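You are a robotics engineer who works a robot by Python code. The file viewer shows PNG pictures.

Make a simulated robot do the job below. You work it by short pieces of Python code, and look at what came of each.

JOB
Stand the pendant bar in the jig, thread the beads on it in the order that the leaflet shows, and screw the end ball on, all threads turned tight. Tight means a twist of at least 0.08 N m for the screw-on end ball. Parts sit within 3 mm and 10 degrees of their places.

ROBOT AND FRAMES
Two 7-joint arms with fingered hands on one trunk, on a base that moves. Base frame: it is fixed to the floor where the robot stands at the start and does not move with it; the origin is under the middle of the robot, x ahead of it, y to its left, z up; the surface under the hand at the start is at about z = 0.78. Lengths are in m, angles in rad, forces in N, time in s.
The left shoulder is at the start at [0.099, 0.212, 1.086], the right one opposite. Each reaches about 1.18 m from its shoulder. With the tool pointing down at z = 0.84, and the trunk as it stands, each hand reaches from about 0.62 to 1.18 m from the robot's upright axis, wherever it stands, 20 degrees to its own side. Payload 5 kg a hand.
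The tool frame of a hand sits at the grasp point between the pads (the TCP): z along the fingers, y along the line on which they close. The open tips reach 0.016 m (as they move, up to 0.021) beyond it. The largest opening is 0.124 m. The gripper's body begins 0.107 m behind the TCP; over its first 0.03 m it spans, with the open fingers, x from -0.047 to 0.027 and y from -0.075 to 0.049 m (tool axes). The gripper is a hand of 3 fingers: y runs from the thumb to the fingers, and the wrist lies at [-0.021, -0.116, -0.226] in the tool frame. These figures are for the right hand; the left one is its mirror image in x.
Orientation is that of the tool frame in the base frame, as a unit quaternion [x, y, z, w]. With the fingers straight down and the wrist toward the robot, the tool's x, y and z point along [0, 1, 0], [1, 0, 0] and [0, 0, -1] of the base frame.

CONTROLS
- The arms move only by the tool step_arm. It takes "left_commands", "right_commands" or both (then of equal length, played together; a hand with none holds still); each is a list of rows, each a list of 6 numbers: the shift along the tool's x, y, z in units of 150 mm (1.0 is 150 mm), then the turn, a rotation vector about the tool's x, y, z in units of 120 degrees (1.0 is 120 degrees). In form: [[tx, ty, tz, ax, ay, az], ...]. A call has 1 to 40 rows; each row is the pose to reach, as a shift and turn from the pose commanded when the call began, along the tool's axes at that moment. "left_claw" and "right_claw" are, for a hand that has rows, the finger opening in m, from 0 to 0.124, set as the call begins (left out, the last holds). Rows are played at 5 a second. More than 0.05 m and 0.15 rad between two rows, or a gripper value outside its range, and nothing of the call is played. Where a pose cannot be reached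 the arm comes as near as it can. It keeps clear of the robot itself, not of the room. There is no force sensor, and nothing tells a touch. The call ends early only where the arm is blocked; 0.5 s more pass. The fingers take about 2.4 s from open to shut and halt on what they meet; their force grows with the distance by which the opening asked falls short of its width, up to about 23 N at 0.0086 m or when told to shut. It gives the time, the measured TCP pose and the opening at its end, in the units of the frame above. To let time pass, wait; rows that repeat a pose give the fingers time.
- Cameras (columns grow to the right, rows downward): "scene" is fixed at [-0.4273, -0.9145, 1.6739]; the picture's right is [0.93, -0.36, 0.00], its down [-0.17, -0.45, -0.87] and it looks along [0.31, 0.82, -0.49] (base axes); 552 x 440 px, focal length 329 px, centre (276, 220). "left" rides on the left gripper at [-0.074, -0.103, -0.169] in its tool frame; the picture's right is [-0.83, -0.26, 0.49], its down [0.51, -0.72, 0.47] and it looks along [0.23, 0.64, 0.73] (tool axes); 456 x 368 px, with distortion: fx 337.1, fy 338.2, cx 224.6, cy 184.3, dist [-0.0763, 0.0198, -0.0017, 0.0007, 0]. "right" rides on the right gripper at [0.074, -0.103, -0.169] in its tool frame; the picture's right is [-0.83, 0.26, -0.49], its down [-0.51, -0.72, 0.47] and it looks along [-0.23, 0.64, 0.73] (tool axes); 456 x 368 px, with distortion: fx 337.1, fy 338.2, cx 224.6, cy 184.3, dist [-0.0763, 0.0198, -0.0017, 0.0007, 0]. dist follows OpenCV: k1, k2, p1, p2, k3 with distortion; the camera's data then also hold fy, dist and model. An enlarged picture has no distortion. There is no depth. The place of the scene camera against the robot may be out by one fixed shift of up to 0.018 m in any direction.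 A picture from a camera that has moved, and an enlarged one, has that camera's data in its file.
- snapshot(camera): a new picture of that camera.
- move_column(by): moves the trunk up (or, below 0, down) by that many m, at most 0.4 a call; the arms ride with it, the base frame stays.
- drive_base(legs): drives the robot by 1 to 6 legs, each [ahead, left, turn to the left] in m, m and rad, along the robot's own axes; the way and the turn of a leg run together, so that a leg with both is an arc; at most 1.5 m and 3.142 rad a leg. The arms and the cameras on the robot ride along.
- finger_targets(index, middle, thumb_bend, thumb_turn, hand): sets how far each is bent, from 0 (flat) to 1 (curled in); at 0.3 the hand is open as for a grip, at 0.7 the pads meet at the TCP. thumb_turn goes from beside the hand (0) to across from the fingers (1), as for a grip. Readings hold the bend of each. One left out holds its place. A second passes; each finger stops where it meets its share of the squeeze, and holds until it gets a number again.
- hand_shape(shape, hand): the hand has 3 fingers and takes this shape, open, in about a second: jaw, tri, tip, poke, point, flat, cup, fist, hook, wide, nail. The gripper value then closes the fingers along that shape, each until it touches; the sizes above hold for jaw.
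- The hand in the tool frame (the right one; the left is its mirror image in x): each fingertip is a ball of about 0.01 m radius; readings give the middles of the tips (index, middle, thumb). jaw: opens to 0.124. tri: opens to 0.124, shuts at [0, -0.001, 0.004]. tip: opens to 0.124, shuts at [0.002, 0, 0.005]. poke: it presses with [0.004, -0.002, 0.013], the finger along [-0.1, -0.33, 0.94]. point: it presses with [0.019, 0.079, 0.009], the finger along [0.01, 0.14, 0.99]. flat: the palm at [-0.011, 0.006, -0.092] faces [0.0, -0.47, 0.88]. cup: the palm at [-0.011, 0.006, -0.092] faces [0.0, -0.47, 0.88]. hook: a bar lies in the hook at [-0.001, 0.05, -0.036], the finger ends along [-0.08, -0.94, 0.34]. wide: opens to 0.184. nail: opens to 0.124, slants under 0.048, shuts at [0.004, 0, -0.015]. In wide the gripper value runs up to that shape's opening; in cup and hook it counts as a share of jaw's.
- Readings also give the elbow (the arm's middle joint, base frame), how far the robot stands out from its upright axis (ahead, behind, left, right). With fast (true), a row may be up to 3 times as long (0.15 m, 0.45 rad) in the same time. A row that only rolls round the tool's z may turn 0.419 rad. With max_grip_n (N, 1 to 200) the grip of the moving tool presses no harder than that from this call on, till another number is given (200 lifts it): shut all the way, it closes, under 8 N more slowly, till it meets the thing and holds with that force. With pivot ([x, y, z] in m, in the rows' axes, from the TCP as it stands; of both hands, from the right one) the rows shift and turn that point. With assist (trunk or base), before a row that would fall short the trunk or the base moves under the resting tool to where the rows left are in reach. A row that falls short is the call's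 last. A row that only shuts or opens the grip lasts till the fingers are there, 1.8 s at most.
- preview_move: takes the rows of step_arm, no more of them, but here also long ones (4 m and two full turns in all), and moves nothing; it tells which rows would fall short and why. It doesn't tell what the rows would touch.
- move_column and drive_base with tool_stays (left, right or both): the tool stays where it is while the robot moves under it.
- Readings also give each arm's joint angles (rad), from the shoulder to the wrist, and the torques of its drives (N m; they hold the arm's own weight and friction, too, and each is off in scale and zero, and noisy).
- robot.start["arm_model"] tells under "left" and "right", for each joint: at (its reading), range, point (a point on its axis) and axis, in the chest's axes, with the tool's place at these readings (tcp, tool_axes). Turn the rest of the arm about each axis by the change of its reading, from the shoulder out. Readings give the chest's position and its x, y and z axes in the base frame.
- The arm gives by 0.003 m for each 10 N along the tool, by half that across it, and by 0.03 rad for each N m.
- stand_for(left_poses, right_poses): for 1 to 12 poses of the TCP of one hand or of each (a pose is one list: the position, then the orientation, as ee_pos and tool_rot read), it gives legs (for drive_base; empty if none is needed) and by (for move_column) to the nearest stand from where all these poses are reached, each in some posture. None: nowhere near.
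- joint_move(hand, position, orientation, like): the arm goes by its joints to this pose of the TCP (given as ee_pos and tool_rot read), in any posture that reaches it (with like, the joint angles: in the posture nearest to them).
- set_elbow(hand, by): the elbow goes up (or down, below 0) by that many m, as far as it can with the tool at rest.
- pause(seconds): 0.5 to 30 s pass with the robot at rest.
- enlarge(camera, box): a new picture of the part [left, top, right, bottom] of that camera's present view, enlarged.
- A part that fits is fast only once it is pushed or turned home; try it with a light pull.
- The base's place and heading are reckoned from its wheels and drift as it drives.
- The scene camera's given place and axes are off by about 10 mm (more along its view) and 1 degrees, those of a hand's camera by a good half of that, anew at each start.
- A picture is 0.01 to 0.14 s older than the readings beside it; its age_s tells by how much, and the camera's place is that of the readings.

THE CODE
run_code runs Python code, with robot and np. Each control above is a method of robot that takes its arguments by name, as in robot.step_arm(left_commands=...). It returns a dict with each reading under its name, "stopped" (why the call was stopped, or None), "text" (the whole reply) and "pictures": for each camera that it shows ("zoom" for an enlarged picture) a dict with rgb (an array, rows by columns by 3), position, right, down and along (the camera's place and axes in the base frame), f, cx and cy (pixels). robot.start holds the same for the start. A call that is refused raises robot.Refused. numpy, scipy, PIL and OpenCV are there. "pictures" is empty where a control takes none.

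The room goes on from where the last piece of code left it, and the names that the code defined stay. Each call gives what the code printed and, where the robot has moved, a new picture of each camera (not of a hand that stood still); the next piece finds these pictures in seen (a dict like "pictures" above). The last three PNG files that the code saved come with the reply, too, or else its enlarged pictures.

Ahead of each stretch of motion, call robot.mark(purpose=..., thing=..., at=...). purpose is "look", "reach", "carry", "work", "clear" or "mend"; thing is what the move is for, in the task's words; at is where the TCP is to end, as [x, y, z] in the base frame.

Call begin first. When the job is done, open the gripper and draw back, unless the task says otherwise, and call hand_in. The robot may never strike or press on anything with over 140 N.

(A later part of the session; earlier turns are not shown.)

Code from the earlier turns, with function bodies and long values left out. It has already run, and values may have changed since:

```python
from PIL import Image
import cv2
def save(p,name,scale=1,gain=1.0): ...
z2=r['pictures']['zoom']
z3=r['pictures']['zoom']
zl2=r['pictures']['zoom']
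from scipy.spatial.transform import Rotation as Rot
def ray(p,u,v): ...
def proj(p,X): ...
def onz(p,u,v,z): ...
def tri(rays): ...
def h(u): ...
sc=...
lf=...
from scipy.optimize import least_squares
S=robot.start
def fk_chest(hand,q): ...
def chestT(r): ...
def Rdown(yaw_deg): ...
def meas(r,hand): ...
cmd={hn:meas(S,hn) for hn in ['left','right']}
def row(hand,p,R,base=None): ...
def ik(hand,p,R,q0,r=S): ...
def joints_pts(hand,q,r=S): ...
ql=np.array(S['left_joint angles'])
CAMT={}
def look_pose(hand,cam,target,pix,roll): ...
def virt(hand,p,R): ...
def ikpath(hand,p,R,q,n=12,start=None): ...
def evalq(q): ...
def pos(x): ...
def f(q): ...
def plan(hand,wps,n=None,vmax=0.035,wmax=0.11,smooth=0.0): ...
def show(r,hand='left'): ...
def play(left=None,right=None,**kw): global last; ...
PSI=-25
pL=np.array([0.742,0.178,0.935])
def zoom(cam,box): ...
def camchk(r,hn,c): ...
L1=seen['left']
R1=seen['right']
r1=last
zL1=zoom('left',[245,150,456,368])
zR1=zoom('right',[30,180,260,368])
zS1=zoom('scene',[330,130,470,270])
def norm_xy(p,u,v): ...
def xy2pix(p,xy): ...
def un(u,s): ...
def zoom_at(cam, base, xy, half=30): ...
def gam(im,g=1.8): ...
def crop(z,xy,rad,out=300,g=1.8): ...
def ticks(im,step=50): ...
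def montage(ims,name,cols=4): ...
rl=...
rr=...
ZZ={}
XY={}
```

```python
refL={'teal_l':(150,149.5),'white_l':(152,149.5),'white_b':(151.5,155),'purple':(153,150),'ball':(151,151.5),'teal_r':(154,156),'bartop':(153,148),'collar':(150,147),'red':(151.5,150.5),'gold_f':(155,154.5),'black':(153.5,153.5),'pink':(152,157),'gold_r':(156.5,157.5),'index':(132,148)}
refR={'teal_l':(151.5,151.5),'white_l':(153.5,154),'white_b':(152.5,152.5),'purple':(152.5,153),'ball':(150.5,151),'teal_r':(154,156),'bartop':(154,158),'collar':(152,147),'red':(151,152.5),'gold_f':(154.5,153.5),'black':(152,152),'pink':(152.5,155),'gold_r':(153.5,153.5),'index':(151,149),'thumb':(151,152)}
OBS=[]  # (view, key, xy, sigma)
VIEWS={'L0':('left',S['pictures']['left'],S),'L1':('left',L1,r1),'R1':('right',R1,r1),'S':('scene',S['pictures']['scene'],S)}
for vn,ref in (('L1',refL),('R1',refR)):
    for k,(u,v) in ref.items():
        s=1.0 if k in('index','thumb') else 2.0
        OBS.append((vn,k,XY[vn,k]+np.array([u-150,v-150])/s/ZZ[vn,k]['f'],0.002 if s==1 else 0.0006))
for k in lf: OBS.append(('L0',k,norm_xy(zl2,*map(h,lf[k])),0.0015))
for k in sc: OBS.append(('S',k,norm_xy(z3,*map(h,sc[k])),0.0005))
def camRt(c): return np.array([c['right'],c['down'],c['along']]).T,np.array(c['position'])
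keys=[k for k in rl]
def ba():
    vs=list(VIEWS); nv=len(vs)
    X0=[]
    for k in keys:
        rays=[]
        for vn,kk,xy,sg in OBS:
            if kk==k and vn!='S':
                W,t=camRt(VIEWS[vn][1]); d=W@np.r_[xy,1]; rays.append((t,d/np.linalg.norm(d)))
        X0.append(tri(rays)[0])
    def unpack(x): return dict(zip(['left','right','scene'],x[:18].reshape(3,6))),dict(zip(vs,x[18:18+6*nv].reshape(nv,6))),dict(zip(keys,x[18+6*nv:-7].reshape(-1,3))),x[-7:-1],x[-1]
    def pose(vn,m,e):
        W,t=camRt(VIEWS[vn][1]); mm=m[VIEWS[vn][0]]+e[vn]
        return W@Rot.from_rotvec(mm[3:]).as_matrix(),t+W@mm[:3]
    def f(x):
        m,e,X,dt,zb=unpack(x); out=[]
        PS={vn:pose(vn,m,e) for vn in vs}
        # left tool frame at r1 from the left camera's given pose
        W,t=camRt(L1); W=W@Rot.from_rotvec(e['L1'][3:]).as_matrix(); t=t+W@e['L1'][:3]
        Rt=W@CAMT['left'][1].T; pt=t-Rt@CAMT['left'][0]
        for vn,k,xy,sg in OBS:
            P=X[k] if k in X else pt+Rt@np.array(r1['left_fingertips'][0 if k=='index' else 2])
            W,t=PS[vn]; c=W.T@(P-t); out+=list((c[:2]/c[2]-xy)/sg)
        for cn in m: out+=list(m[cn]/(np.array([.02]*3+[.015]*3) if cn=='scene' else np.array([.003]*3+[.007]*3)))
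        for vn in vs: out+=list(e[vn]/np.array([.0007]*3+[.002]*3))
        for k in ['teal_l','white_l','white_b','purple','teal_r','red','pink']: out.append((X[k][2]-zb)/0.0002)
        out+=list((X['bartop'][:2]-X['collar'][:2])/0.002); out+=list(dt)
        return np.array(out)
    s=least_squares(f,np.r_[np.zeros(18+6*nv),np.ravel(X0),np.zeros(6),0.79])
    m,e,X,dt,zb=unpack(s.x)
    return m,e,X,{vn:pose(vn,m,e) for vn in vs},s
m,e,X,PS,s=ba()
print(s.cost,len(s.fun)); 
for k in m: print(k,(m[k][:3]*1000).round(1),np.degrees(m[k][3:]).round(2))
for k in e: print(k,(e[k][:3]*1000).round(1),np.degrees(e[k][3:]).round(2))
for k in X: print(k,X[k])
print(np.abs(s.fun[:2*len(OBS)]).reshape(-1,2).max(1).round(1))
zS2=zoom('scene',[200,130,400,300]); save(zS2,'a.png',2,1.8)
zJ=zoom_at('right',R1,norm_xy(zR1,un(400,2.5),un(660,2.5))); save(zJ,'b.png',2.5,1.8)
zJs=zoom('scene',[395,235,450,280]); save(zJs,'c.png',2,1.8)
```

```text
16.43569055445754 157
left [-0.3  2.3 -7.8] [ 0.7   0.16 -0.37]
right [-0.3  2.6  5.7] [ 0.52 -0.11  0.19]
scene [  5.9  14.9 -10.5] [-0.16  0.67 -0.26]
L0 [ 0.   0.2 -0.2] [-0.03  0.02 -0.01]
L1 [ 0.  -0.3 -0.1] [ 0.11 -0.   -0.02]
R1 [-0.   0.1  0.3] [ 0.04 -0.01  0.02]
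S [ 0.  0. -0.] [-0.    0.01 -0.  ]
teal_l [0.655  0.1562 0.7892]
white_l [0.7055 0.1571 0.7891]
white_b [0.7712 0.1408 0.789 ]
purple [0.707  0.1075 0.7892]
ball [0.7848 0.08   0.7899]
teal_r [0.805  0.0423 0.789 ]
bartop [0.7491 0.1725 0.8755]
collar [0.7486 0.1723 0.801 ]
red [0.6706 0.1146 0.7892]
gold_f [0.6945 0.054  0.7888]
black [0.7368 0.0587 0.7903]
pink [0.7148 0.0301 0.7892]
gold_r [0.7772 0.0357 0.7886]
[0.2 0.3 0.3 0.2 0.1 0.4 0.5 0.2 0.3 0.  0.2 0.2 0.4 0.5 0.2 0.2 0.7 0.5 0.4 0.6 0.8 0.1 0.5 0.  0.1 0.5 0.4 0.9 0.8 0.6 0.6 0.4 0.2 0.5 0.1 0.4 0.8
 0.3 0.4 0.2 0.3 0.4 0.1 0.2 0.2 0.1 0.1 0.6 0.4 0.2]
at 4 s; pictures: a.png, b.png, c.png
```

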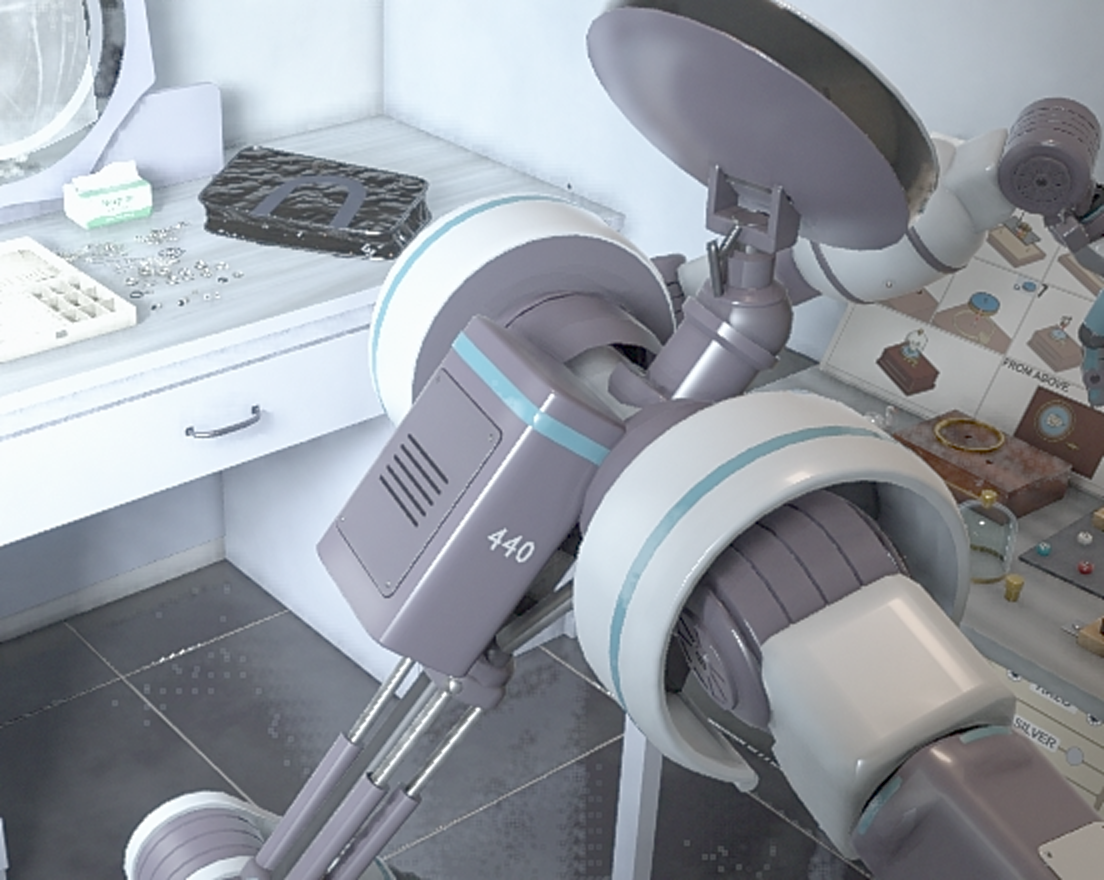

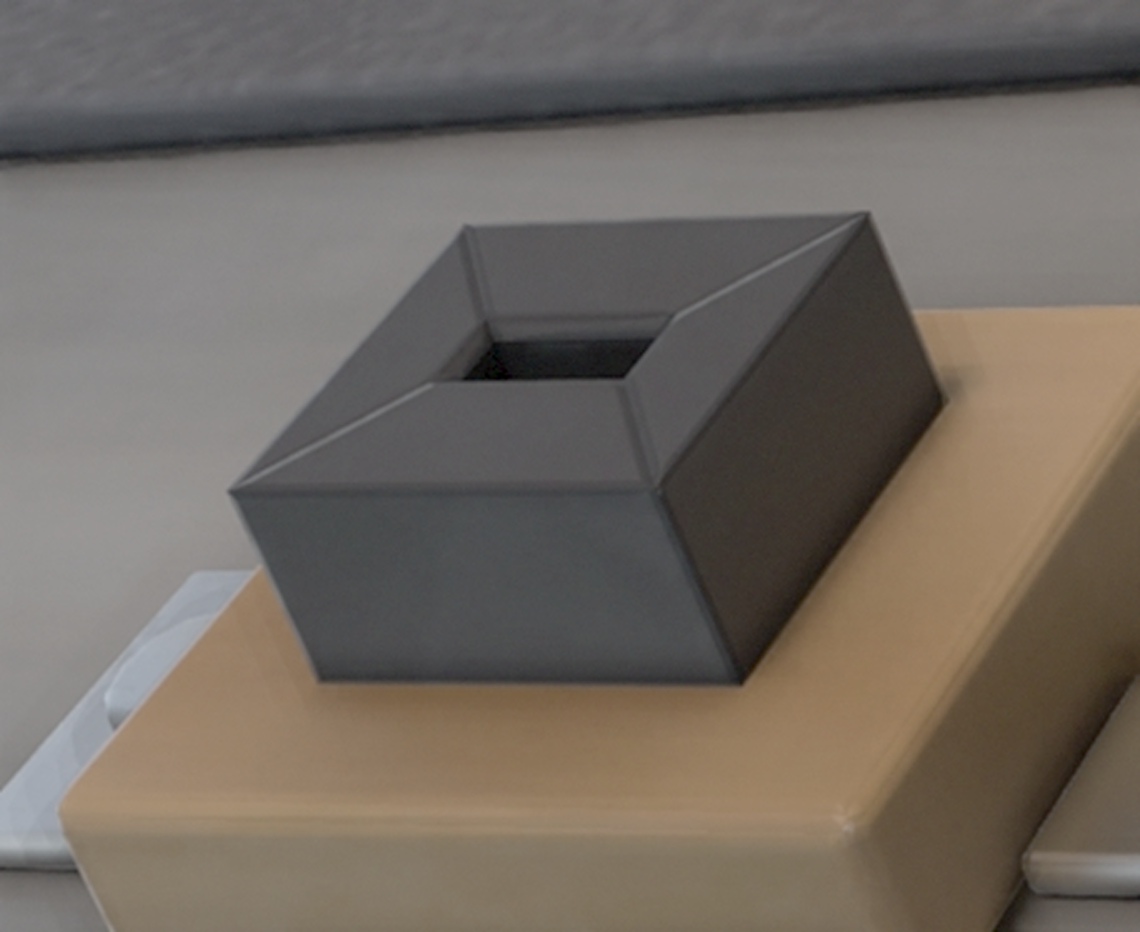

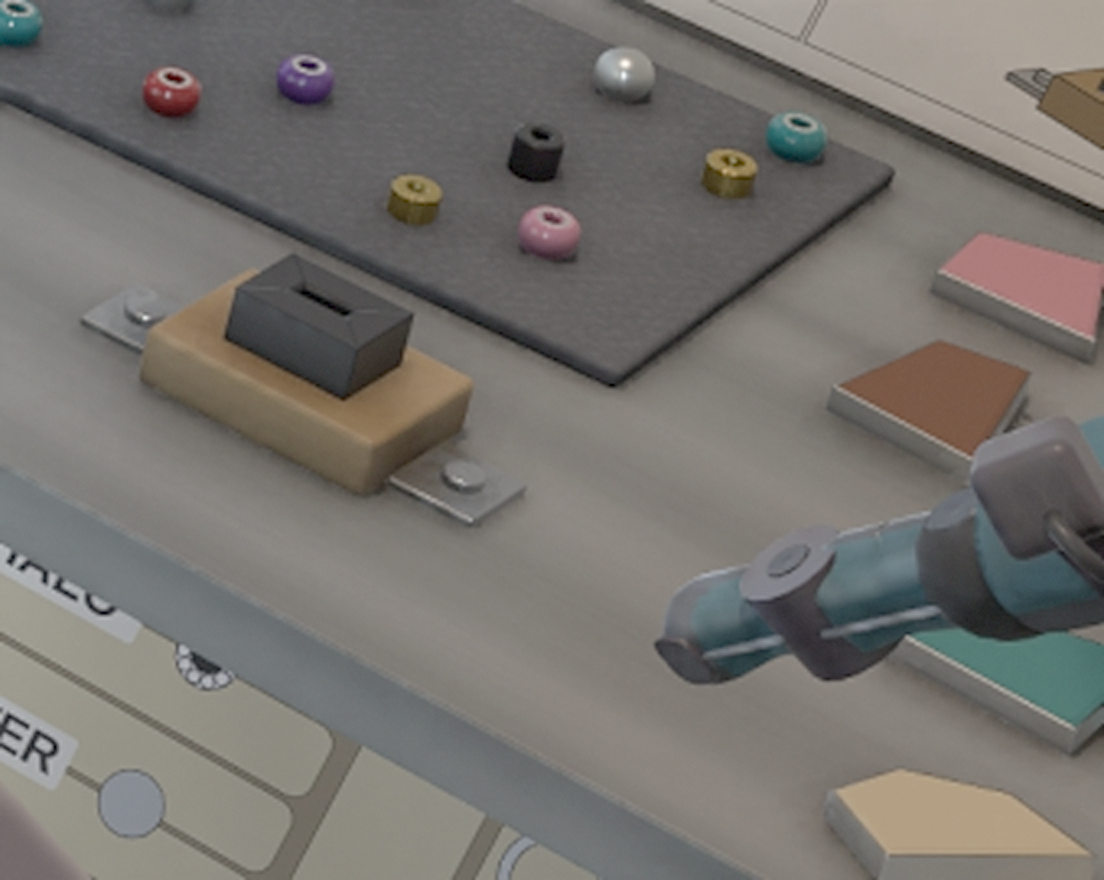

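```python
def cray(vn,xy):
    W,t=PS[vn]; d=W@np.r_[xy,1]; return t,d/np.linalg.norm(d)
def cz(vn,xy,z):
    o,d=cray(vn,xy); return o+d*(z-o[2])/d[2]
def cproj(vn,P):
    W,t=PS[vn]; c=W.T@(np.array(P)-t); return c[:2]/c[2]
jr={'jA':(230,492),'jB':(467,225),'jC':(869,211),'jD':(657,492)}
js={'jA':(237,289),'jB':(293,255),'jC':(413,317),'jD':(357,351)}
for k in jr:
    a=norm_xy(zJ,un(jr[k][0],2.5),un(jr[k][1],2.5)); b=norm_xy(zJs,*map(h,js[k]))
    print(k,*tri([cray('R1',a),cray('S',b)]))
    OBS.append(('R1',k,a,0.0004))
for z in (0.807,0.809,0.811):
    Q=np.array([cz('R1',norm_xy(zJ,un(u,2.5),un(v,2.5)),z) for u,v in jr.values()])
    print(z,Q.mean(0),[ (round(np.linalg.norm(Q[b]-Q[a])*1000,1),round(np.degrees(np.arctan2(*(Q[b]-Q[a])[1::-1])),1)) for a,b in [(0,3),(1,2),(0,1),(3,2)]])
Q=np.array([cz('R1',norm_xy(zJ,un(u,2.5),un(v,2.5)),0.809) for u,v in [(433,381),(487,319),(672,315),(625,380)]]); print('mouth',Q.mean(0),np.linalg.norm(Q[3]-Q[0]),np.linalg.norm(Q[1]-Q[0]))
print('front edge',cz('S',norm_xy(zJs,h(0),h(468)),0.78),cz('S',norm_xy(zJs,h(760),h(880)),0.78))
print('far left corner',cz('S',norm_xy(zS2,h(815),h(362)),0.78),cz('S',norm_xy(zS2,h(750),h(390)),0.78))
print('dome knob',tri([cray('S',norm_xy(z3,h(105),h(232)))  ,(np.array([0.6,0.2,0]),np.array([0,0,1.]))]), 'dome base',cz('S',norm_xy(zS1,h(445),h(685)),0.78))
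print('leaflet base',cz('L1',norm_xy(zL1,un(292,2.5),un(417,2.5)),0.78),cz('L1',norm_xy(zL1,un(487,2.5),un(5,2.5)),0.78))
q,e_=ikpath('left',pL,Rdown(PSI),ql,start=meas(S,'left')); print('min-norm',q,joints_pts('left',q)[3])
for k in ['teal_l','gold_f','teal_r']:
    q,e_=ikpath('left',X[k],Rdown(PSI),np.array(r1['left_joint angles'])); print(k,q,joints_pts('left',q)[3])
```

```text
jA [0.6007 0.0146 0.8101] [np.float64(0.0006249894808292025), np.float64(0.0006249894808290109)]
jB [0.624  0.022  0.8096] [np.float64(0.0007390793352503454), np.float64(0.0007390793352504562)]
jC [ 0.6332 -0.008   0.8093] [np.float64(0.000993523767005653), np.float64(0.0009935237670057582)]
jD [ 0.6102 -0.0151  0.8094] [np.float64(0.0005862392861111228), np.float64(0.0005862392861110078)]
0.807 [0.6198 0.0088 0.807 ] [(np.float64(32.7), np.float64(-73.8)), (np.float64(32.1), np.float64(-73.0)), (np.float64(24.5), np.float64(16.4)), (np.float64(24.9), np.float64(17.8))]
0.809 [0.6183 0.0056 0.809 ] [(np.float64(32.3), np.float64(-73.8)), (np.float64(31.8), np.float64(-73.0)), (np.float64(24.2), np.float64(16.4)), (np.float64(24.6), np.float64(17.8))]
0.811 [0.6167 0.0025 0.811 ] [(np.float64(32.0), np.float64(-73.8)), (np.float64(31.4), np.float64(-73.0)), (np.float64(23.9), np.float64(16.4)), (np.float64(24.4), np.float64(17.8))]
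mouth [0.6183 0.006  0.809 ] 0.014910027661619937 0.005580285888537008
front edge [0.5328 0.0073 0.78  ] [ 0.5874 -0.1725  0.78  ]
far left corner [0.688  0.6108 0.78  ] [0.5756 0.5729 0.78  ]
dome knob (array([0.6041, 0.1962, 0.8372]), [np.float64(0.005567598861112251), np.float64(0.00556759886111234)]) dome base [0.5915 0.1667 0.78  ]
leaflet base [0.8132 0.1604 0.78  ] [0.8516 0.0298 0.78  ]
min-norm [ 1.6076  0.7624 -0.6127  2.0133  1.0437 -1.6192  0.4301] [0.4137 0.5269 0.9083]
teal_l [ 1.3198  0.8778 -0.6954  2.2417  0.8579 -1.4298  0.5658] [0.3255 0.5648 0.8536]
gold_f [ 1.4485  0.6421 -0.8332  2.1219  0.738  -1.5221  0.6308] [0.4064 0.4766 0.8303]
teal_r [ 1.5512  0.5305 -0.8474  1.8181  0.7585 -1.4316  0.487 ] [0.4524 0.4302 0.8464]
at 4 s; pictures: none, as the robot has not moved
```

```python
def campose_tool(hand,c):
    W,t=camRt(c); Rt=W@CAMT[hand][1].T; return t-Rt@CAMT[hand][0],Rt
print(campose_tool('left',L1)[0],cmd['left'][0],campose_tool('left',S['pictures']['left'])[0])
robot.mark(purpose='reach',thing='pendant bar',at=[0.749,0.173,0.867])
r=robot.set_elbow(hand='left',by=0.14); show(r)
Rw=Rdown(PSI)
pg=np.array([0.7489,0.1724,0.867])-Rw@np.array([-0.0005,-0.0006,0])
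r=play(plan('left',[(pg+[0,0,0.03],Rw),(pg,Rw)],n=6),left_claw=0.026)
```

```text
[0.7442 0.1783 0.9335] [0.742 0.178 0.935] [0.5535 0.3823 1.0924]
t 6.3 stopped None left pos [0.7427 0.1762 0.9342] err mm [ 0.7 -1.8 -0.8] rot err deg [ 0.04  0.16 -0.07] gap 0.0401 elbow [0.3914, 0.5889, 1.0616]
   q [2.073, 0.986, -1.25, 2.009, 1.244, -1.255, 0.597] tips [[-0.0015, 0.0291, 0.0056], [0.0138, -0.0056, -0.0576], [0.0005, -0.0304, 0.0037]]
t 7.9 stopped None left pos [0.7509 0.1715 0.8654] err mm [ 1.2 -1.1 -1.6] rot err deg [-0.06  0.1  -0.07] gap 0.0243 elbow [0.3895, 0.592, 1.0332]
   q [1.988, 0.979, -1.297, 2.004, 1.147, -1.168, 0.616] tips [[-0.0016, 0.0222, 0.006], [0.0131, -0.004, -0.057], [0.0002, -0.0235, 0.0032]]
at 8 s; pictures: scene, left
```

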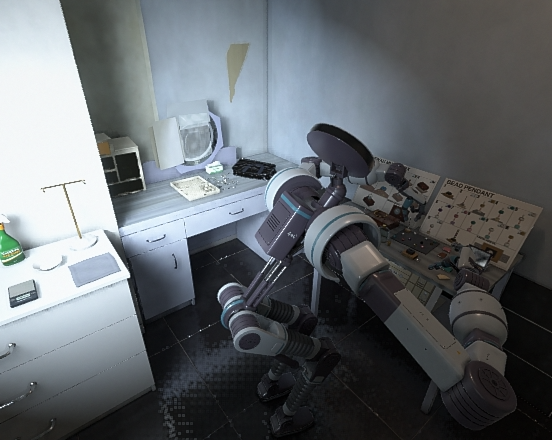

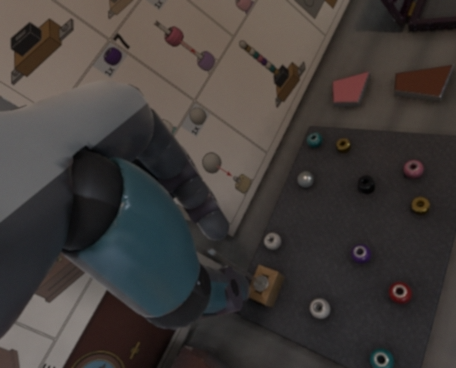

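```python
def corr(c,mm):
    W,t=camRt(c); return W@Rot.from_rotvec(mm[3:]).as_matrix(),t+W@mm[:3]
def pxy(Wt,P):
    c=Wt[0].T@(np.array(P)-Wt[1]); return c[:2]/c[2]
def wray(Wt,xy):
    d=Wt[0]@np.r_[xy,1]; return Wt[1],d/np.linalg.norm(d)
L2=seen['left']; r2=last
print(campose_tool('left',L2)[0],cmd['left'][0])
WL=corr(L2,m['left'])
ims=[]
for k in keys:
    if k in('collar',): continue
    xy=pxy(WL,X[k]); z=zoom_at('left',L2,xy); XY['L2',k]=xy; ZZ['L2',k]=z
    im,s=crop(z,xy,75); ticks(im); cv2.putText(im,k,(5,15),0,0.5,(255,255,255),1); ims.append(im)
montage(ims,'a.png')
xy=pxy(WL,[0.749,0.1724,0.867]); zl=zoom_at('left',L2,xy,40); 
xyR=cproj('R1',[0.749,0.1724,0.862]); zr=zoom_at('right',R1,xyR,30)
print(zr['position'],R1['position'],zr['along'],R1['along'])
a,s1=crop(zl,xy,180,700); b,s2=crop(zr,xyR,180,700); montage([ticks(a),ticks(b)],'b.png',2); print(s1,s2,zl['f'],zr['f'])
```

```text
[0.7535 0.173  0.8668] [0.7497 0.1726 0.867 ]
[ 0.4849 -0.2685  0.986 ] [ 0.4848 -0.2682  0.986 ] [ 0.7575  0.5724 -0.3137] [ 0.7578  0.5723 -0.3132]
1.9444444444444444 1.9444444444444444 1534.6 1968.3
at 8 s; pictures: a.png, b.png
```

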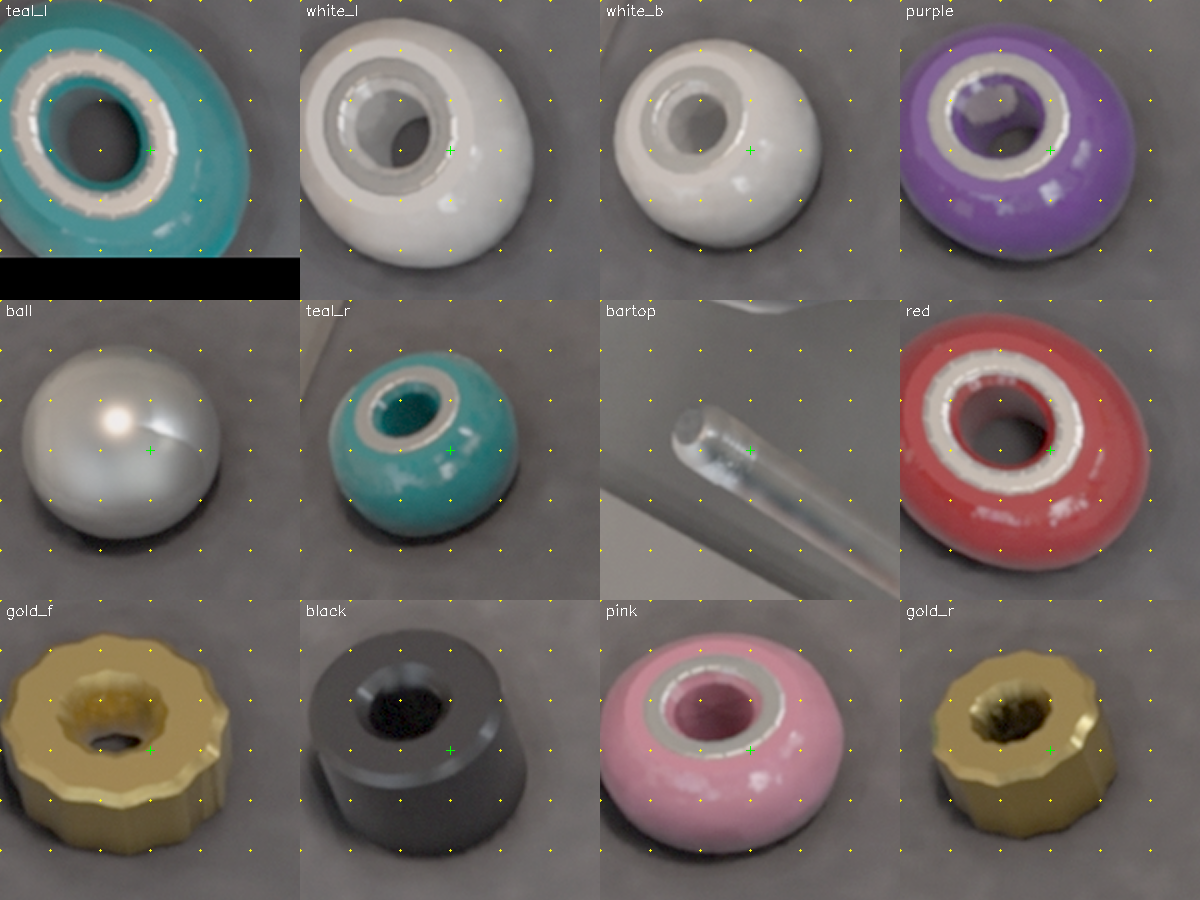

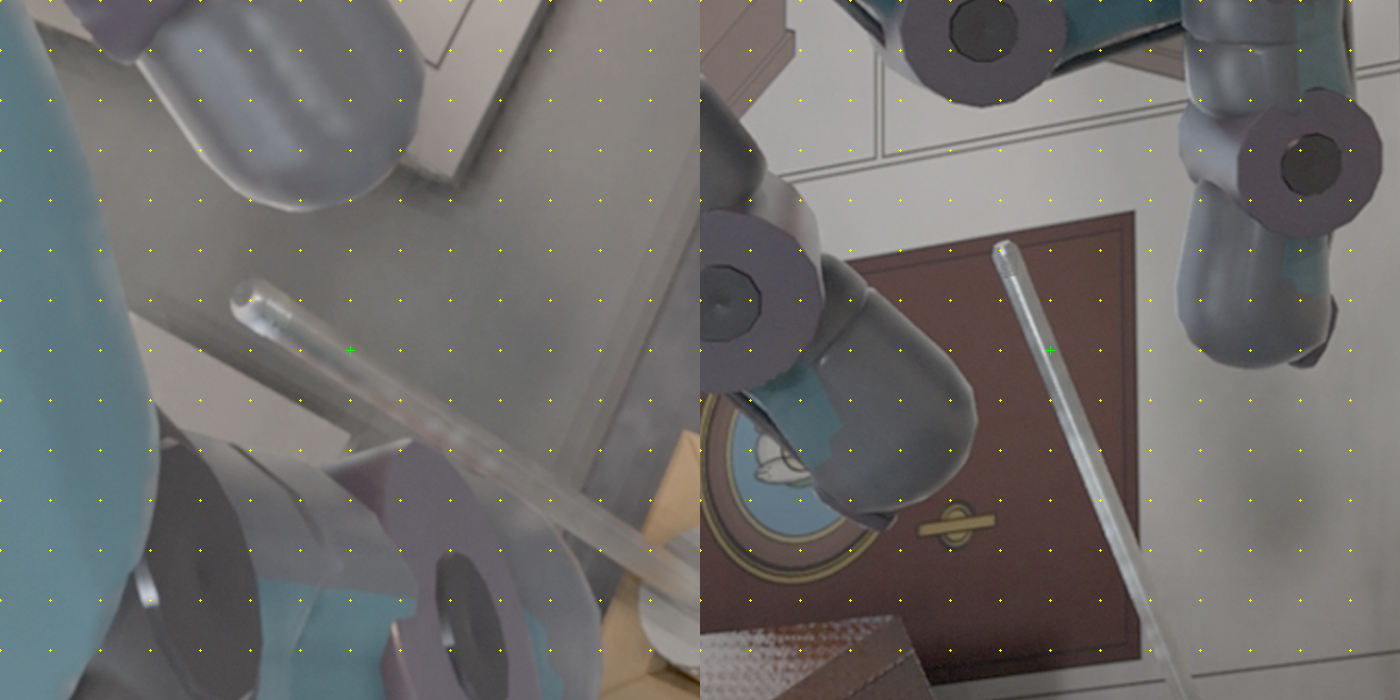

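```python
refL2={'white_l':(115.5,143),'white_b':(118,143.5),'purple':(117,142.5),'ball':(121,142.5),'teal_r':(124,144),'bartop':(105,137),'gold_f':(115.5,144.5),'black':(118,142.5),'pink':(121.5,142.5),'gold_r':(124,144.5)}
OB=[]
for vn,k,xy_,sg in OBS:
    if k in('index','thumb'): k=('L1',0 if k=='index' else 2)
    OB.append((vn,k,xy_,sg))
for k in js: OB.append(('S',k,norm_xy(zJs,*map(h,js[k])),0.0005))
for k,(u,v) in refL2.items(): OB.append(('L2',k,XY['L2',k]+np.array([u-150,v-150])/2/ZZ['L2',k]['f'],0.0006))
OB.append(('L2',('L2',0),xy+np.array([301-350,88-350])/s1/zl['f'],0.002))
OB.append(('R1',('L2',0),xyR+np.array([554.5-350,290-350])/s2/zr['f'],0.0012))
OB.append(('R1',('L2',2),xyR+np.array([189-350,428-350])/s2/zr['f'],0.0012))
# left tool states: name -> (commanded pose, reading, camera data)
TS={'L0':(meas(S,'left'),S,S['pictures']['left']),'L1':((pL,Rw),r1,L1),'L2':(cmd['left'],r2,L2)}
X.update({'jA':np.array([0.6007,0.0146,0.81]),'jB':np.array([0.624,0.022,0.81]),'jC':np.array([0.6332,-0.008,0.81]),'jD':np.array([0.6102,-0.0151,0.81])})
def ba2():
    global m,X,PS,TP,OFF
    ks=list(X); ts=list(TS); nt=len(ts)
    def unpack(x):
        mm=dict(zip(['left','right','scene'],x[:18].reshape(3,6))); off=x[18:21]; zb=x[21]
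        tp={}
        for n,d in zip(ts,x[22:22+6*nt].reshape(nt,6)): tp[n]=(TS[n][0][0]+d[:3],Rot.from_rotvec(d[3:]).as_matrix()@TS[n][0][1],d)
        ps={'R1':corr(R1,mm['right']),'S':corr(S['pictures']['scene'],mm['scene'])}
        for n in ts:
            W=tp[n][1]@CAMT['left'][1]; t=tp[n][0]+tp[n][1]@CAMT['left'][0]
            ps[n]=(W@Rot.from_rotvec(mm['left'][3:]).as_matrix(),t+W@mm['left'][:3])
        return mm,off,zb,tp,ps,dict(zip(ks,x[22+6*nt:].reshape(-1,3)))
    def f(x):
        mm,off,zb,tp,ps,XX=unpack(x); out=[]
        for vn,k,xy,sg in OB:
            P=XX[k] if k in XX else tp[k[0]][0]+tp[k[0]][1]@np.array(TS[k[0]][1]['left_fingertips'][k[1]])
            out+=list((pxy(ps[vn],P)-xy)/sg)
        for cn in mm: out+=list(mm[cn]/(np.array([.02]*3+[.015]*3) if cn=='scene' else np.array([.003,.003,.007]+[.008]*3)))
        for n in ts:
            p,R,d=tp[n]
            out+=list((d[:3]-off)/0.0007)+list(d[3:]/0.003)
            for pp,RR in (meas(TS[n][1],'left'),campose_tool('left',TS[n][2])):
                out+=list((p-pp)/0.0012)+list(Rot.from_matrix(R@RR.T).as_rotvec()/0.003)
        for k in ['teal_l','white_l','white_b','purple','teal_r','red','pink']: out.append((XX[k][2]-zb)/0.0002)
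        for k in ['jB','jC','jD']: out.append((XX[k][2]-XX['jA'][2])/0.00005)
        out+=list((XX['jA']+XX['jC']-XX['jB']-XX['jD'])/0.0001)
        out+=list((XX['bartop'][:2]-XX['collar'][:2])/0.002)
        return np.array(out)
    s=least_squares(f,np.r_[np.zeros(21),0.79,np.zeros(6*nt),np.ravel([X[k] for k in ks])])
    m,OFF,zb,TP,PS,X=unpack(s.x)
    print('cost',round(s.cost,1),len(s.fun),'off',(OFF*1000).round(1))
    for k in m: print(k,(m[k][:3]*1000).round(1),np.degrees(m[k][3:]).round(2))
    for k in TP: print(k,(TP[k][2][:3]*1000).round(1),np.degrees(TP[k][2][3:]).round(2))
    rs=np.abs(s.fun[:2*len(OB)]).reshape(-1,2).max(1)
    print([(o[0],o[1],round(x,1)) for o,x in zip(OB,rs) if x>1.2])
ba2()
for k in X: print(k,X[k])
p,R,_=TP['L2']; print('bar top in tool',R.T@(X['bartop']-p),'collar',R.T@(X['collar']-p))
```

```text
cost 28.7 229 off [ 1.8 -0.3 -0.9]
left [-0.5  2.5 -7.5] [ 0.7   0.13 -0.52]
right [-1.2  2.8  7.7] [ 0.64 -0.21  0.23]
scene [12.1  2.  -6.5] [-0.52  0.53 -0.13]
L0 [ 1.7 -0.3 -0.6] [-0.02 -0.   -0.01]
L1 [ 1.9 -0.1 -0.9] [-0.03  0.1   0.03]
L2 [ 2.  -0.4 -1.3] [-0.06  0.11  0.01]
[('R1', ('L1', 0), np.float64(1.3)), ('R1', ('L2', 0), np.float64(1.9)), ('R1', ('L2', 2), np.float64(2.8))]
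teal_l [0.6548 0.1566 0.7905]
white_l [0.705  0.1575 0.7904]
white_b [0.7706 0.1414 0.7904]
purple [0.7065 0.1081 0.7905]
ball [0.7841 0.0807 0.7913]
teal_r [0.8043 0.0433 0.7903]
bartop [0.7483 0.1729 0.8765]
collar [0.7479 0.1727 0.8023]
red [0.6703 0.1152 0.7905]
gold_f [0.6942 0.0549 0.7899]
black [0.7363 0.0596 0.7916]
pink [0.7143 0.031  0.7905]
gold_r [0.7765 0.0367 0.7899]
jA [0.6013 0.0161 0.8113]
jB [0.6243 0.0232 0.8113]
jC [ 0.6333 -0.0072  0.8113]
jD [ 0.6103 -0.0144  0.8113]
bar top in tool [-0.0008 -0.0033 -0.0107] collar [-0.001  -0.0035  0.0634]
at 8 s; pictures: none, as the robot has not moved
```

```python
robot.mark(purpose='reach',thing='pendant bar',at=[0.748,0.173,0.867])
pg2=cmd['left'][0]+Rw@np.array([0,-0.0027,0])
r=play([(pg2,Rw)],left_claw=0.012)
r=play([(pg2,Rw)],left_claw=0.0,max_grip_n=12)
Lc=robot.snapshot(camera='left')['pictures']['left']
zl=zoom_at('left',L2,xy,40); zr=zoom_at('right',R1,xyR,30)
a,s1=crop(zl,xy,180,700); b,s2=crop(zr,xyR,180,700); montage([ticks(a),ticks(b)],'b.png',2)
```

```text
t 8.6 stopped None left pos [0.749  0.1728 0.8649] err mm [ 1.8 -0.9 -2.1] rot err deg [-0.06  0.1  -0.07] gap 0.0138 elbow [0.3867, 0.5863, 1.035]
   q [1.988, 0.984, -1.295, 2.011, 1.145, -1.168, 0.618] tips [[-0.0035, 0.0153, 0.0058], [0.0131, -0.004, -0.057], [-0.0004, -0.0174, 0.0027]]
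t 9.7 stopped None left pos [0.7491 0.1728 0.8648] err mm [ 1.9 -0.9 -2.2] rot err deg [-0.06  0.1  -0.07] gap 0.0003 elbow [0.3867, 0.5863, 1.035]
   q [1.988, 0.984, -1.295, 2.011, 1.145, -1.168, 0.618] tips [[-0.0038, 0.0042, 0.0039], [0.0126, -0.0046, -0.0589], [0.0002, -0.0089, 0.0033]]
at 10 s; pictures: scene, left, b.png
```

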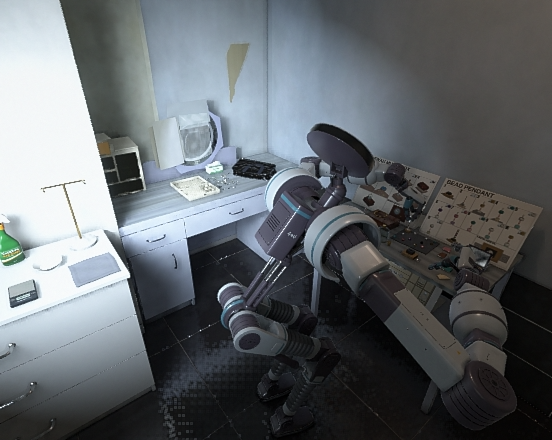

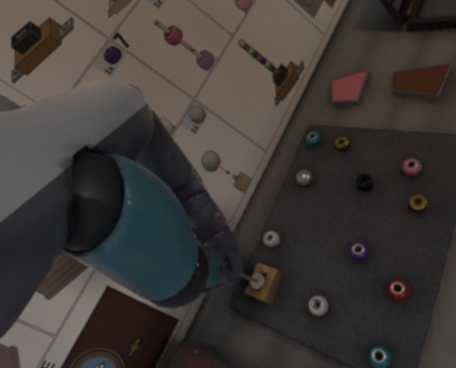

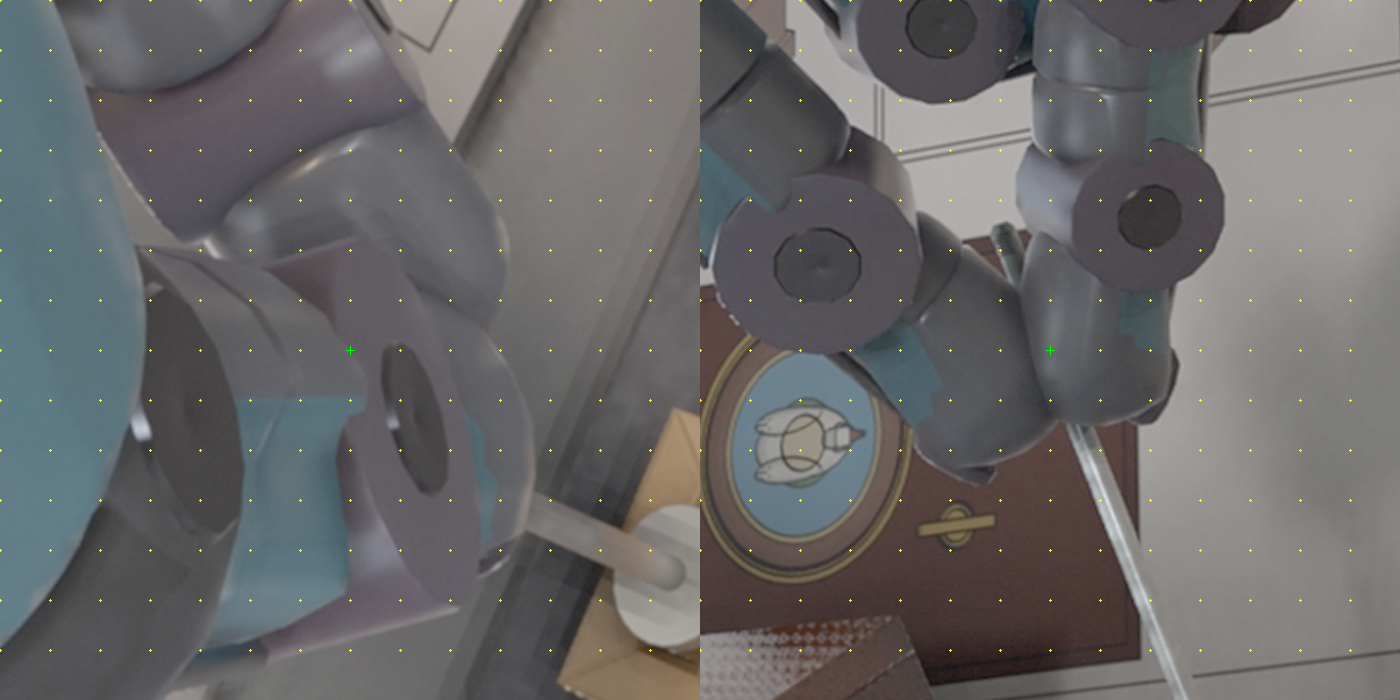

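```python
print(last['text'])
xyc=cproj('R1',[0.748,0.1727,0.805]); zr2=zoom_at('right',R1,xyc,30)
WL=corr(Lc,m['left']); xyl=pxy(WL,[0.748,0.1727,0.81]); zl2_=zoom_at('left',Lc,xyl,30)
xys=cproj('S',[0.748,0.1727,0.85]); zs=zoom_at('scene',S['pictures']['scene'],xys,25)
a,s1=crop(zl2_,xyl,150,600); b,s2=crop(zr2,xyc,150,600); c,s3=crop(zs,xys,200,600); d,_=crop(ZZ['R1','collar'],xyc,150,600)
montage([ticks(a),ticks(b),ticks(c),ticks(d)],'b.png',2)
```

```text
clock: 9.7
left_ee_pos: [0.7491, 0.1728, 0.8648]
left_tool_rot: [0.844, 0.537, -0.001, 0.0]
left_finger_gap: 0.0003
left_shape: tip
left_bend: [0.71, 0.94, 0.72, 1.0]
left_fingertips: [[-0.0038, 0.0042, 0.0039], [0.0126, -0.0046, -0.0589], [0.0002, -0.0089, 0.0033]]
left_joint angles: [1.988, 0.984, -1.295, 2.011, 1.145, -1.168, 0.618]
left_joint torques: [35.24, 1.79, 17.92, 2.48, -0.56, 1.29, 0.22]
left_elbow: [0.3867, 0.5863, 1.035]
right_ee_pos: [0.627, -0.1537, 0.8797]
right_tool_rot: [0.5, 0.721, 0.427, -0.217]
right_finger_gap: 0.1237
right_shape: jaw
right_bend: [0.3, 0.3, 0.3, 0.97]
right_fingertips: [[0.0091, 0.0708, 0.0043], [-0.0157, 0.0715, 0.0053], [-0.0004, -0.0713, 0.0024]]
right_joint angles: [0.951, 1.285, -0.557, 2.258, -1.656, 0.206, -2.557]
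right_joint torques: [19.17, 20.1, 13.51, 6.13, -0.25, -1.29, -0.24]
right_elbow: [0.1761, -0.6647, 0.9509]
left joints allow a turn about the tool's z of: [3.491, -2.443]
trunk travel left (down, up): [-0.275, 0.288]
robot x, y, heading: [-0.002, 0.0005, 0.002]
stands out: [0.808, 0.297, 0.678, 0.757]
chest position: [0.0834, -0.0002, 1.0986]
chest axes: [[0.8075, 0.0, -0.5899], [0.0, 1.0, 0.0], [0.5899, 0.0, 0.8075]]
at 10 s; pictures: b.png
```

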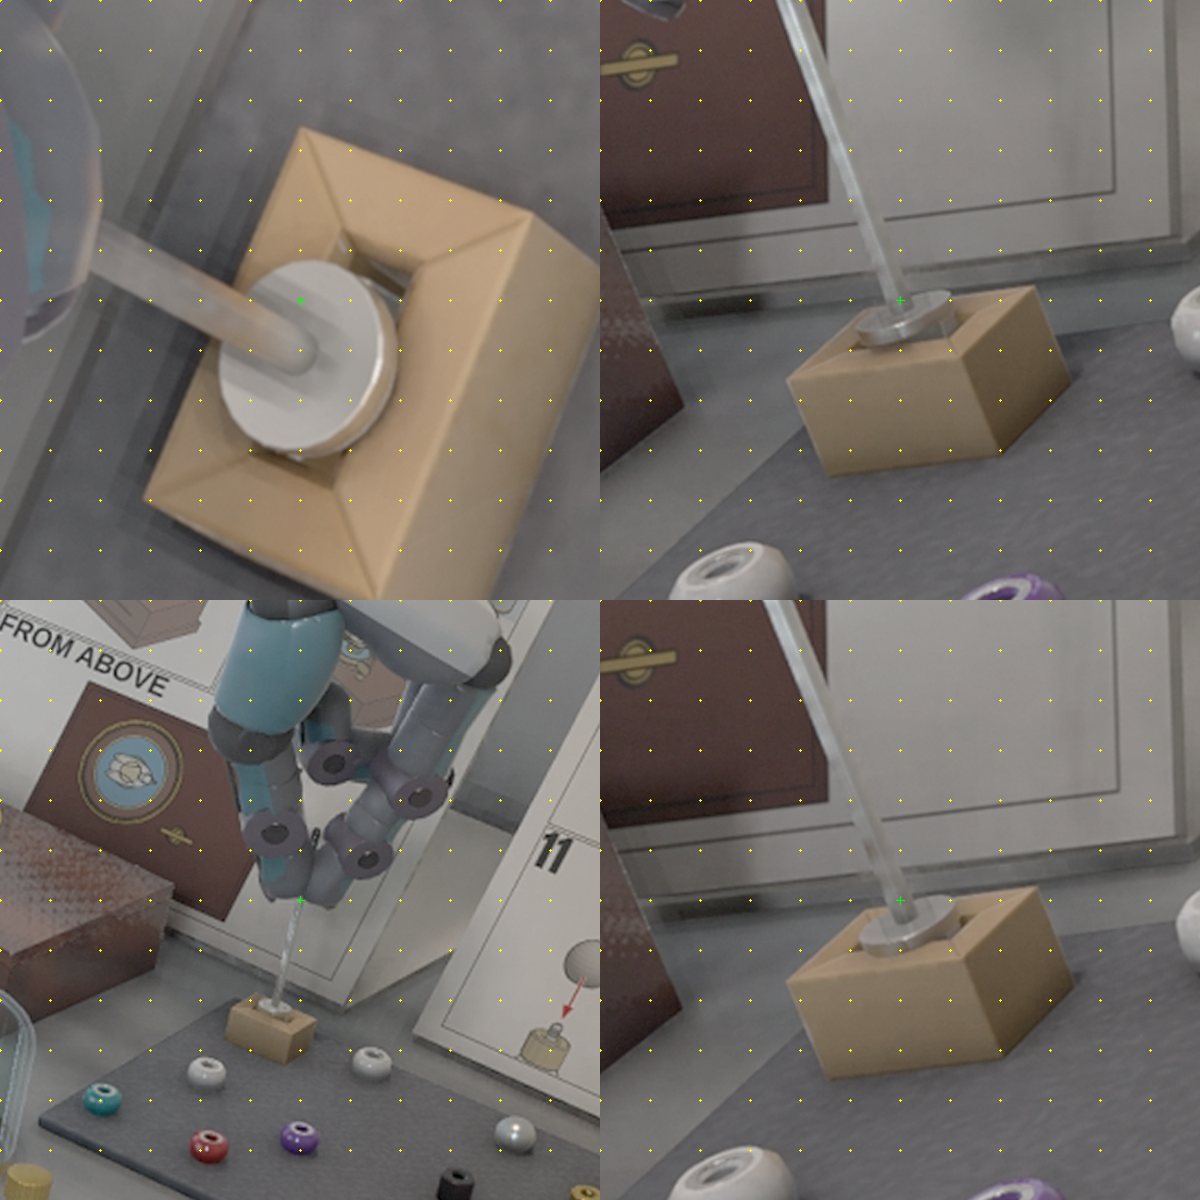

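```python
top,res_=tri([cray('R1',xyR+np.array([305-350,235-350])/1.9444/zr['f']),cray('S',xys+np.array([316-300,233-300])/s3/zs['f'])])
pT=cmd['left'][0]+np.array([0.002,-0.0004,-0.0013]); RT=TP['L2'][1]
def leftcam(p,R):
    W=R@CAMT['left'][1]; t=p+R@CAMT['left'][0]
    return W@Rot.from_rotvec(m['left'][3:]).as_matrix(),t+W@m['left'][:3]
WL=leftcam(pT,RT)
col,res2=tri([cray('R1',xyc+np.array([903-900,312-300])/2/zr2['f']),wray(WL,xyl+np.array([300-300,355-300])/2/zl2_['f'])])
print(top,res_,col,res2); print('tool',RT.T@(top-pT),RT.T@(col-pT))
# plane of the bar in the left picture
o,d1=wray(WL,xyl+np.array([95-300,247-300])/2/zl2_['f']); o,d2=wray(WL,xyl+np.array([300-300,355-300])/2/zl2_['f']); nL=np.cross(d1,d2)
o2,e1=cray('R1',xyR+np.array([305-350,235-350])/1.9444/zr['f']); o2,e2=cray('R1',xyc+np.array([903-900,312-300])/2/zr2['f']); nR=np.cross(e1,e2)
ax=np.cross(nL,nR); ax/=np.linalg.norm(ax)*np.sign(ax[2]); print(ax,RT.T@ax, RT.T@(col+ax*0.058-pT))
```

```text
[0.7492 0.1739 0.8786] [np.float64(9.4821744492235e-06), np.float64(9.482174449284911e-06)] [0.7488 0.1744 0.8027] [np.float64(1.6398826810185008e-06), np.float64(1.6398826809897464e-06)]
tool [ 0.0005 -0.0003 -0.0129] [ 0.0009 -0.0008  0.063 ]
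[0.0469 0.0619 0.997 ] [ 0.0742  0.0151 -0.9971] [0.0052 0.0001 0.0052]
at 10 s; pictures: none, as the robot has not moved
```

```python
# bead leaflet: top-left corner and bottom-left corner; music leaflet: top-right and bottom-right
def T2(a,b): return tri([cray('S',a),cray('R1',b)])
bl_top=T2(norm_xy(z2,h(385),h(134)),norm_xy(R1,138.5,58.5)); print(bl_top)
ml_top=T2(norm_xy(z2,h(326),h(116)),norm_xy(R1,125,65)); print(ml_top)
bl_bot=cz('L1',norm_xy(zL1,un(292,2.5),un(417,2.5)),0.783); bl_bot2=cz('L1',norm_xy(zL1,un(487,2.5),un(5,2.5)),0.783)
ml_bot=cz('L1',norm_xy(zL1,un(255,2.5),un(522,2.5)),0.783); print(bl_bot,bl_bot2,ml_bot)
nrm=np.array([np.cos(np.radians(16.5)),np.sin(np.radians(16.5)),0])
for t_,b_ in((bl_top[0],bl_bot),(ml_top[0],ml_bot)): print('lean',np.degrees(np.arctan2((t_-b_)@nrm,(t_-b_)[2])), b_@nrm)
for P in ([0.016,0.091,0.005],[0.037,0.091,0.0],[0.037,0.091,-0.03]):
    Q=pT+RT@np.array(P); print(Q,(Q-ml_bot)@nrm,Q[2]-0.783)
for k in keys: print(k,round((X[k]-bl_bot)@nrm,3))
# music box corners
print([cz('S',norm_xy(z3,h(u),h(v)),0.78) for u,v in [(268,233),(135,288)]], tri([cray('S',norm_xy(z3,h(278),h(163))),cray('R1',norm_xy(zR1,un(270,2.5),un(203,2.5)))]))
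```

```text
(array([0.9475, 0.1976, 1.0462]), [np.float64(0.00020966694642962907), np.float64(0.0002096669464299411)])
(array([0.9432, 0.2307, 1.0435]), [np.float64(0.00048031470515149077), np.float64(0.0004803147051516065)])
[0.8115 0.1609 0.783 ] [0.8496 0.0314 0.783 ] [0.7999 0.1881 0.783 ]
lean 28.16071265404861 0.823738927049359
lean 29.8571015799714 0.8203348604633122
[0.8384 0.1494 0.8606] 0.02600268282461198 0.0775544202694447
[0.8473 0.1684 0.8655] 0.03992681762340607 0.0825176407768955
[0.8474 0.1685 0.8955] 0.039990651631918096 0.11251756975359739
teal_l -0.151
white_l -0.103
white_b -0.045
purple -0.116
ball -0.049
teal_r -0.04
bartop -0.057
collar -0.058
red -0.148
gold_f -0.143
black -0.101
pink -0.13
gold_r -0.069
[array([0.754 , 0.2422, 0.78  ]), array([0.6606, 0.2231, 0.78  ])] (array([0.7524, 0.2435, 0.8194]), [np.float64(0.0007598069737509987), np.float64(0.0007598069737511)])
at 10 s; pictures: none, as the robot has not moved
```

```python
robot.mark(purpose='mend',thing='pendant bar',at=[0.748,0.173,0.867])
r=robot.hand_shape(shape='tri',hand='left'); show(r)
r=play([cmd['left']],left_claw=0.012,max_grip_n=8); print(r['left_bend'])
zl=zoom_at('left',L2,xy,40); zr=zoom_at('right',R1,xyR,30)
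a,s1=crop(zl,xy,180,700); b,s2=crop(zr,xyR,180,700); montage([ticks(a),ticks(b)],'b.png',2)
```

```text
t 10.9 stopped None left pos [0.7491 0.1728 0.8648] err mm [ 1.9 -0.9 -2.2] rot err deg [-0.06  0.1  -0.07] gap 0.1137 elbow [0.3867, 0.5863, 1.035]
   q [1.988, 0.984, -1.295, 2.009, 1.145, -1.168, 0.618] tips [[-0.0098, 0.0659, 0.0062], [0.0122, 0.0611, 0.0049], [-0.0007, -0.0667, 0.0038]]
t 13.8 stopped None left pos [0.7491 0.1728 0.8648] err mm [ 1.9 -0.9 -2.2] rot err deg [-0.06  0.1  -0.07] gap 0.0129 elbow [0.3867, 0.5863, 1.035]
   q [1.988, 0.984, -1.295, 2.011, 1.145, -1.168, 0.618] tips [[-0.0118, 0.013, 0.0041], [0.0121, 0.0136, 0.0043], [-0.0008, -0.0131, 0.0017]]
[0.68, 0.68, 0.65, 1.0]
at 14 s; pictures: scene, left, b.png
```

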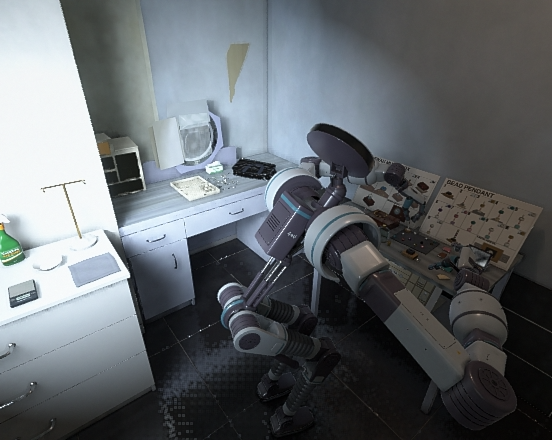

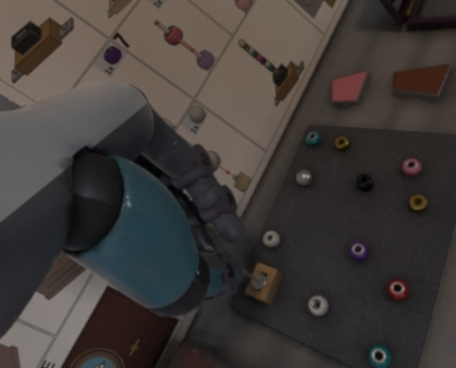

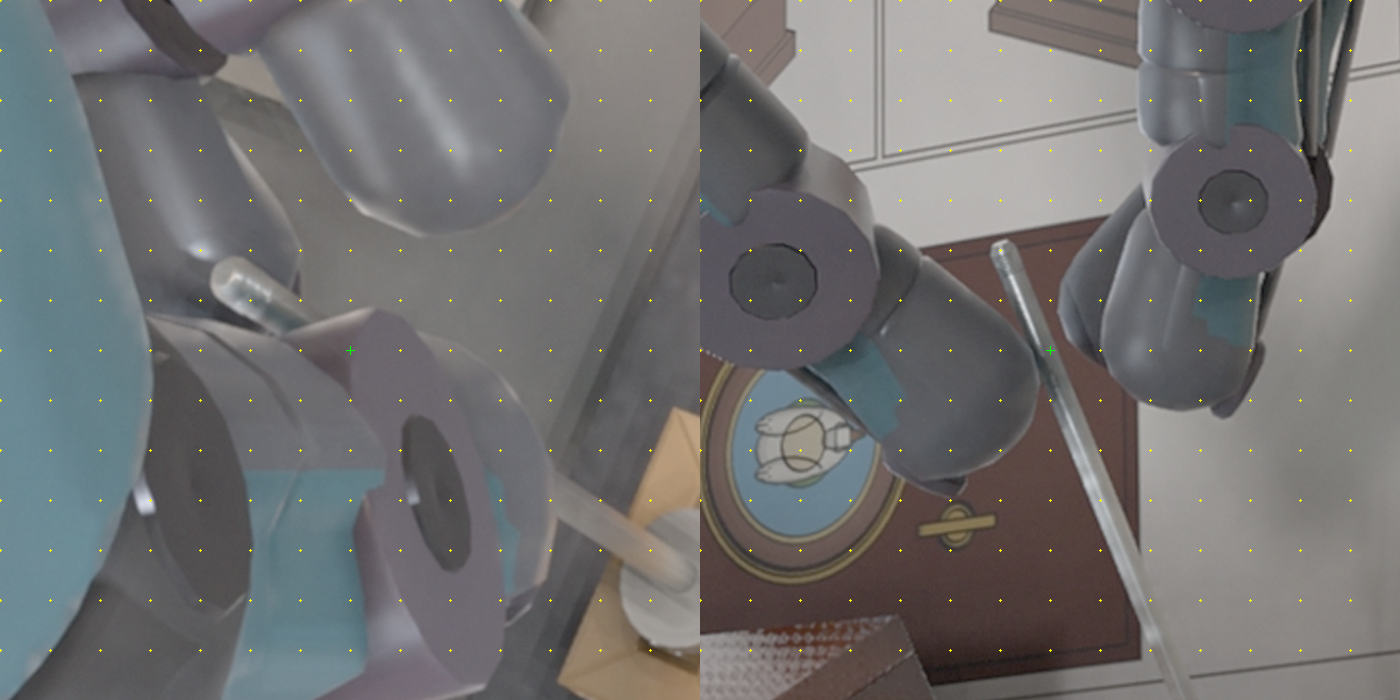

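```python
def sph_outline(Wt,C,rad,n=48):
    d=np.array(C)-Wt[1]; D=np.linalg.norm(d); d/=D
    a=np.cross(d,[0,0,1.]); a/=np.linalg.norm(a); b=np.cross(d,a)
    rr=rad*np.sqrt(1-(rad/D)**2); c=Wt[1]+d*(D-rad*rad/D)
    return np.array([c+rr*(a*np.cos(t)+b*np.sin(t)) for t in np.linspace(0,2*np.pi,n,endpoint=False)])
def draw(im,Wt,z,xyc,s,pts,col=(255,0,0),r=1):
    o=im.shape[0]/2
    for P in np.atleast_2d(pts):
        uv=(pxy(Wt,P)-xyc)*z['f']*s+o
        cv2.circle(im,(int(round(uv[0]*4)),int(round(uv[1]*4))),r*4,col,-1,cv2.LINE_AA,2)
r3=last; L3=seen['left']
WL=leftcam(pT,RT); WR=PS['R1']
a,s1=crop(zl,xy,180,700); b,s2=crop(zr,xyR,180,700)
rod=[X['bartop']+(X['collar']-X['bartop'])*t for t in np.linspace(0,1,30)]
for im,Wt,z,c in ((a,WL,zl,xy),(b,WR,zr,xyR)):
    for i,colr in enumerate([(255,0,0),(0,255,0),(0,128,255)]):
        draw(im,Wt,z,c,s1,sph_outline(Wt,pT+RT@np.array(r3['left_fingertips'][i]),0.01),colr)
    draw(im,Wt,z,c,s1,rod,(255,255,0))
montage([a,b],'b.png',2)
print(RT.T@(X['bartop']-pT))
```

```text
[-0.0008 -0.0007 -0.0108]
at 14 s; pictures: b.png
```

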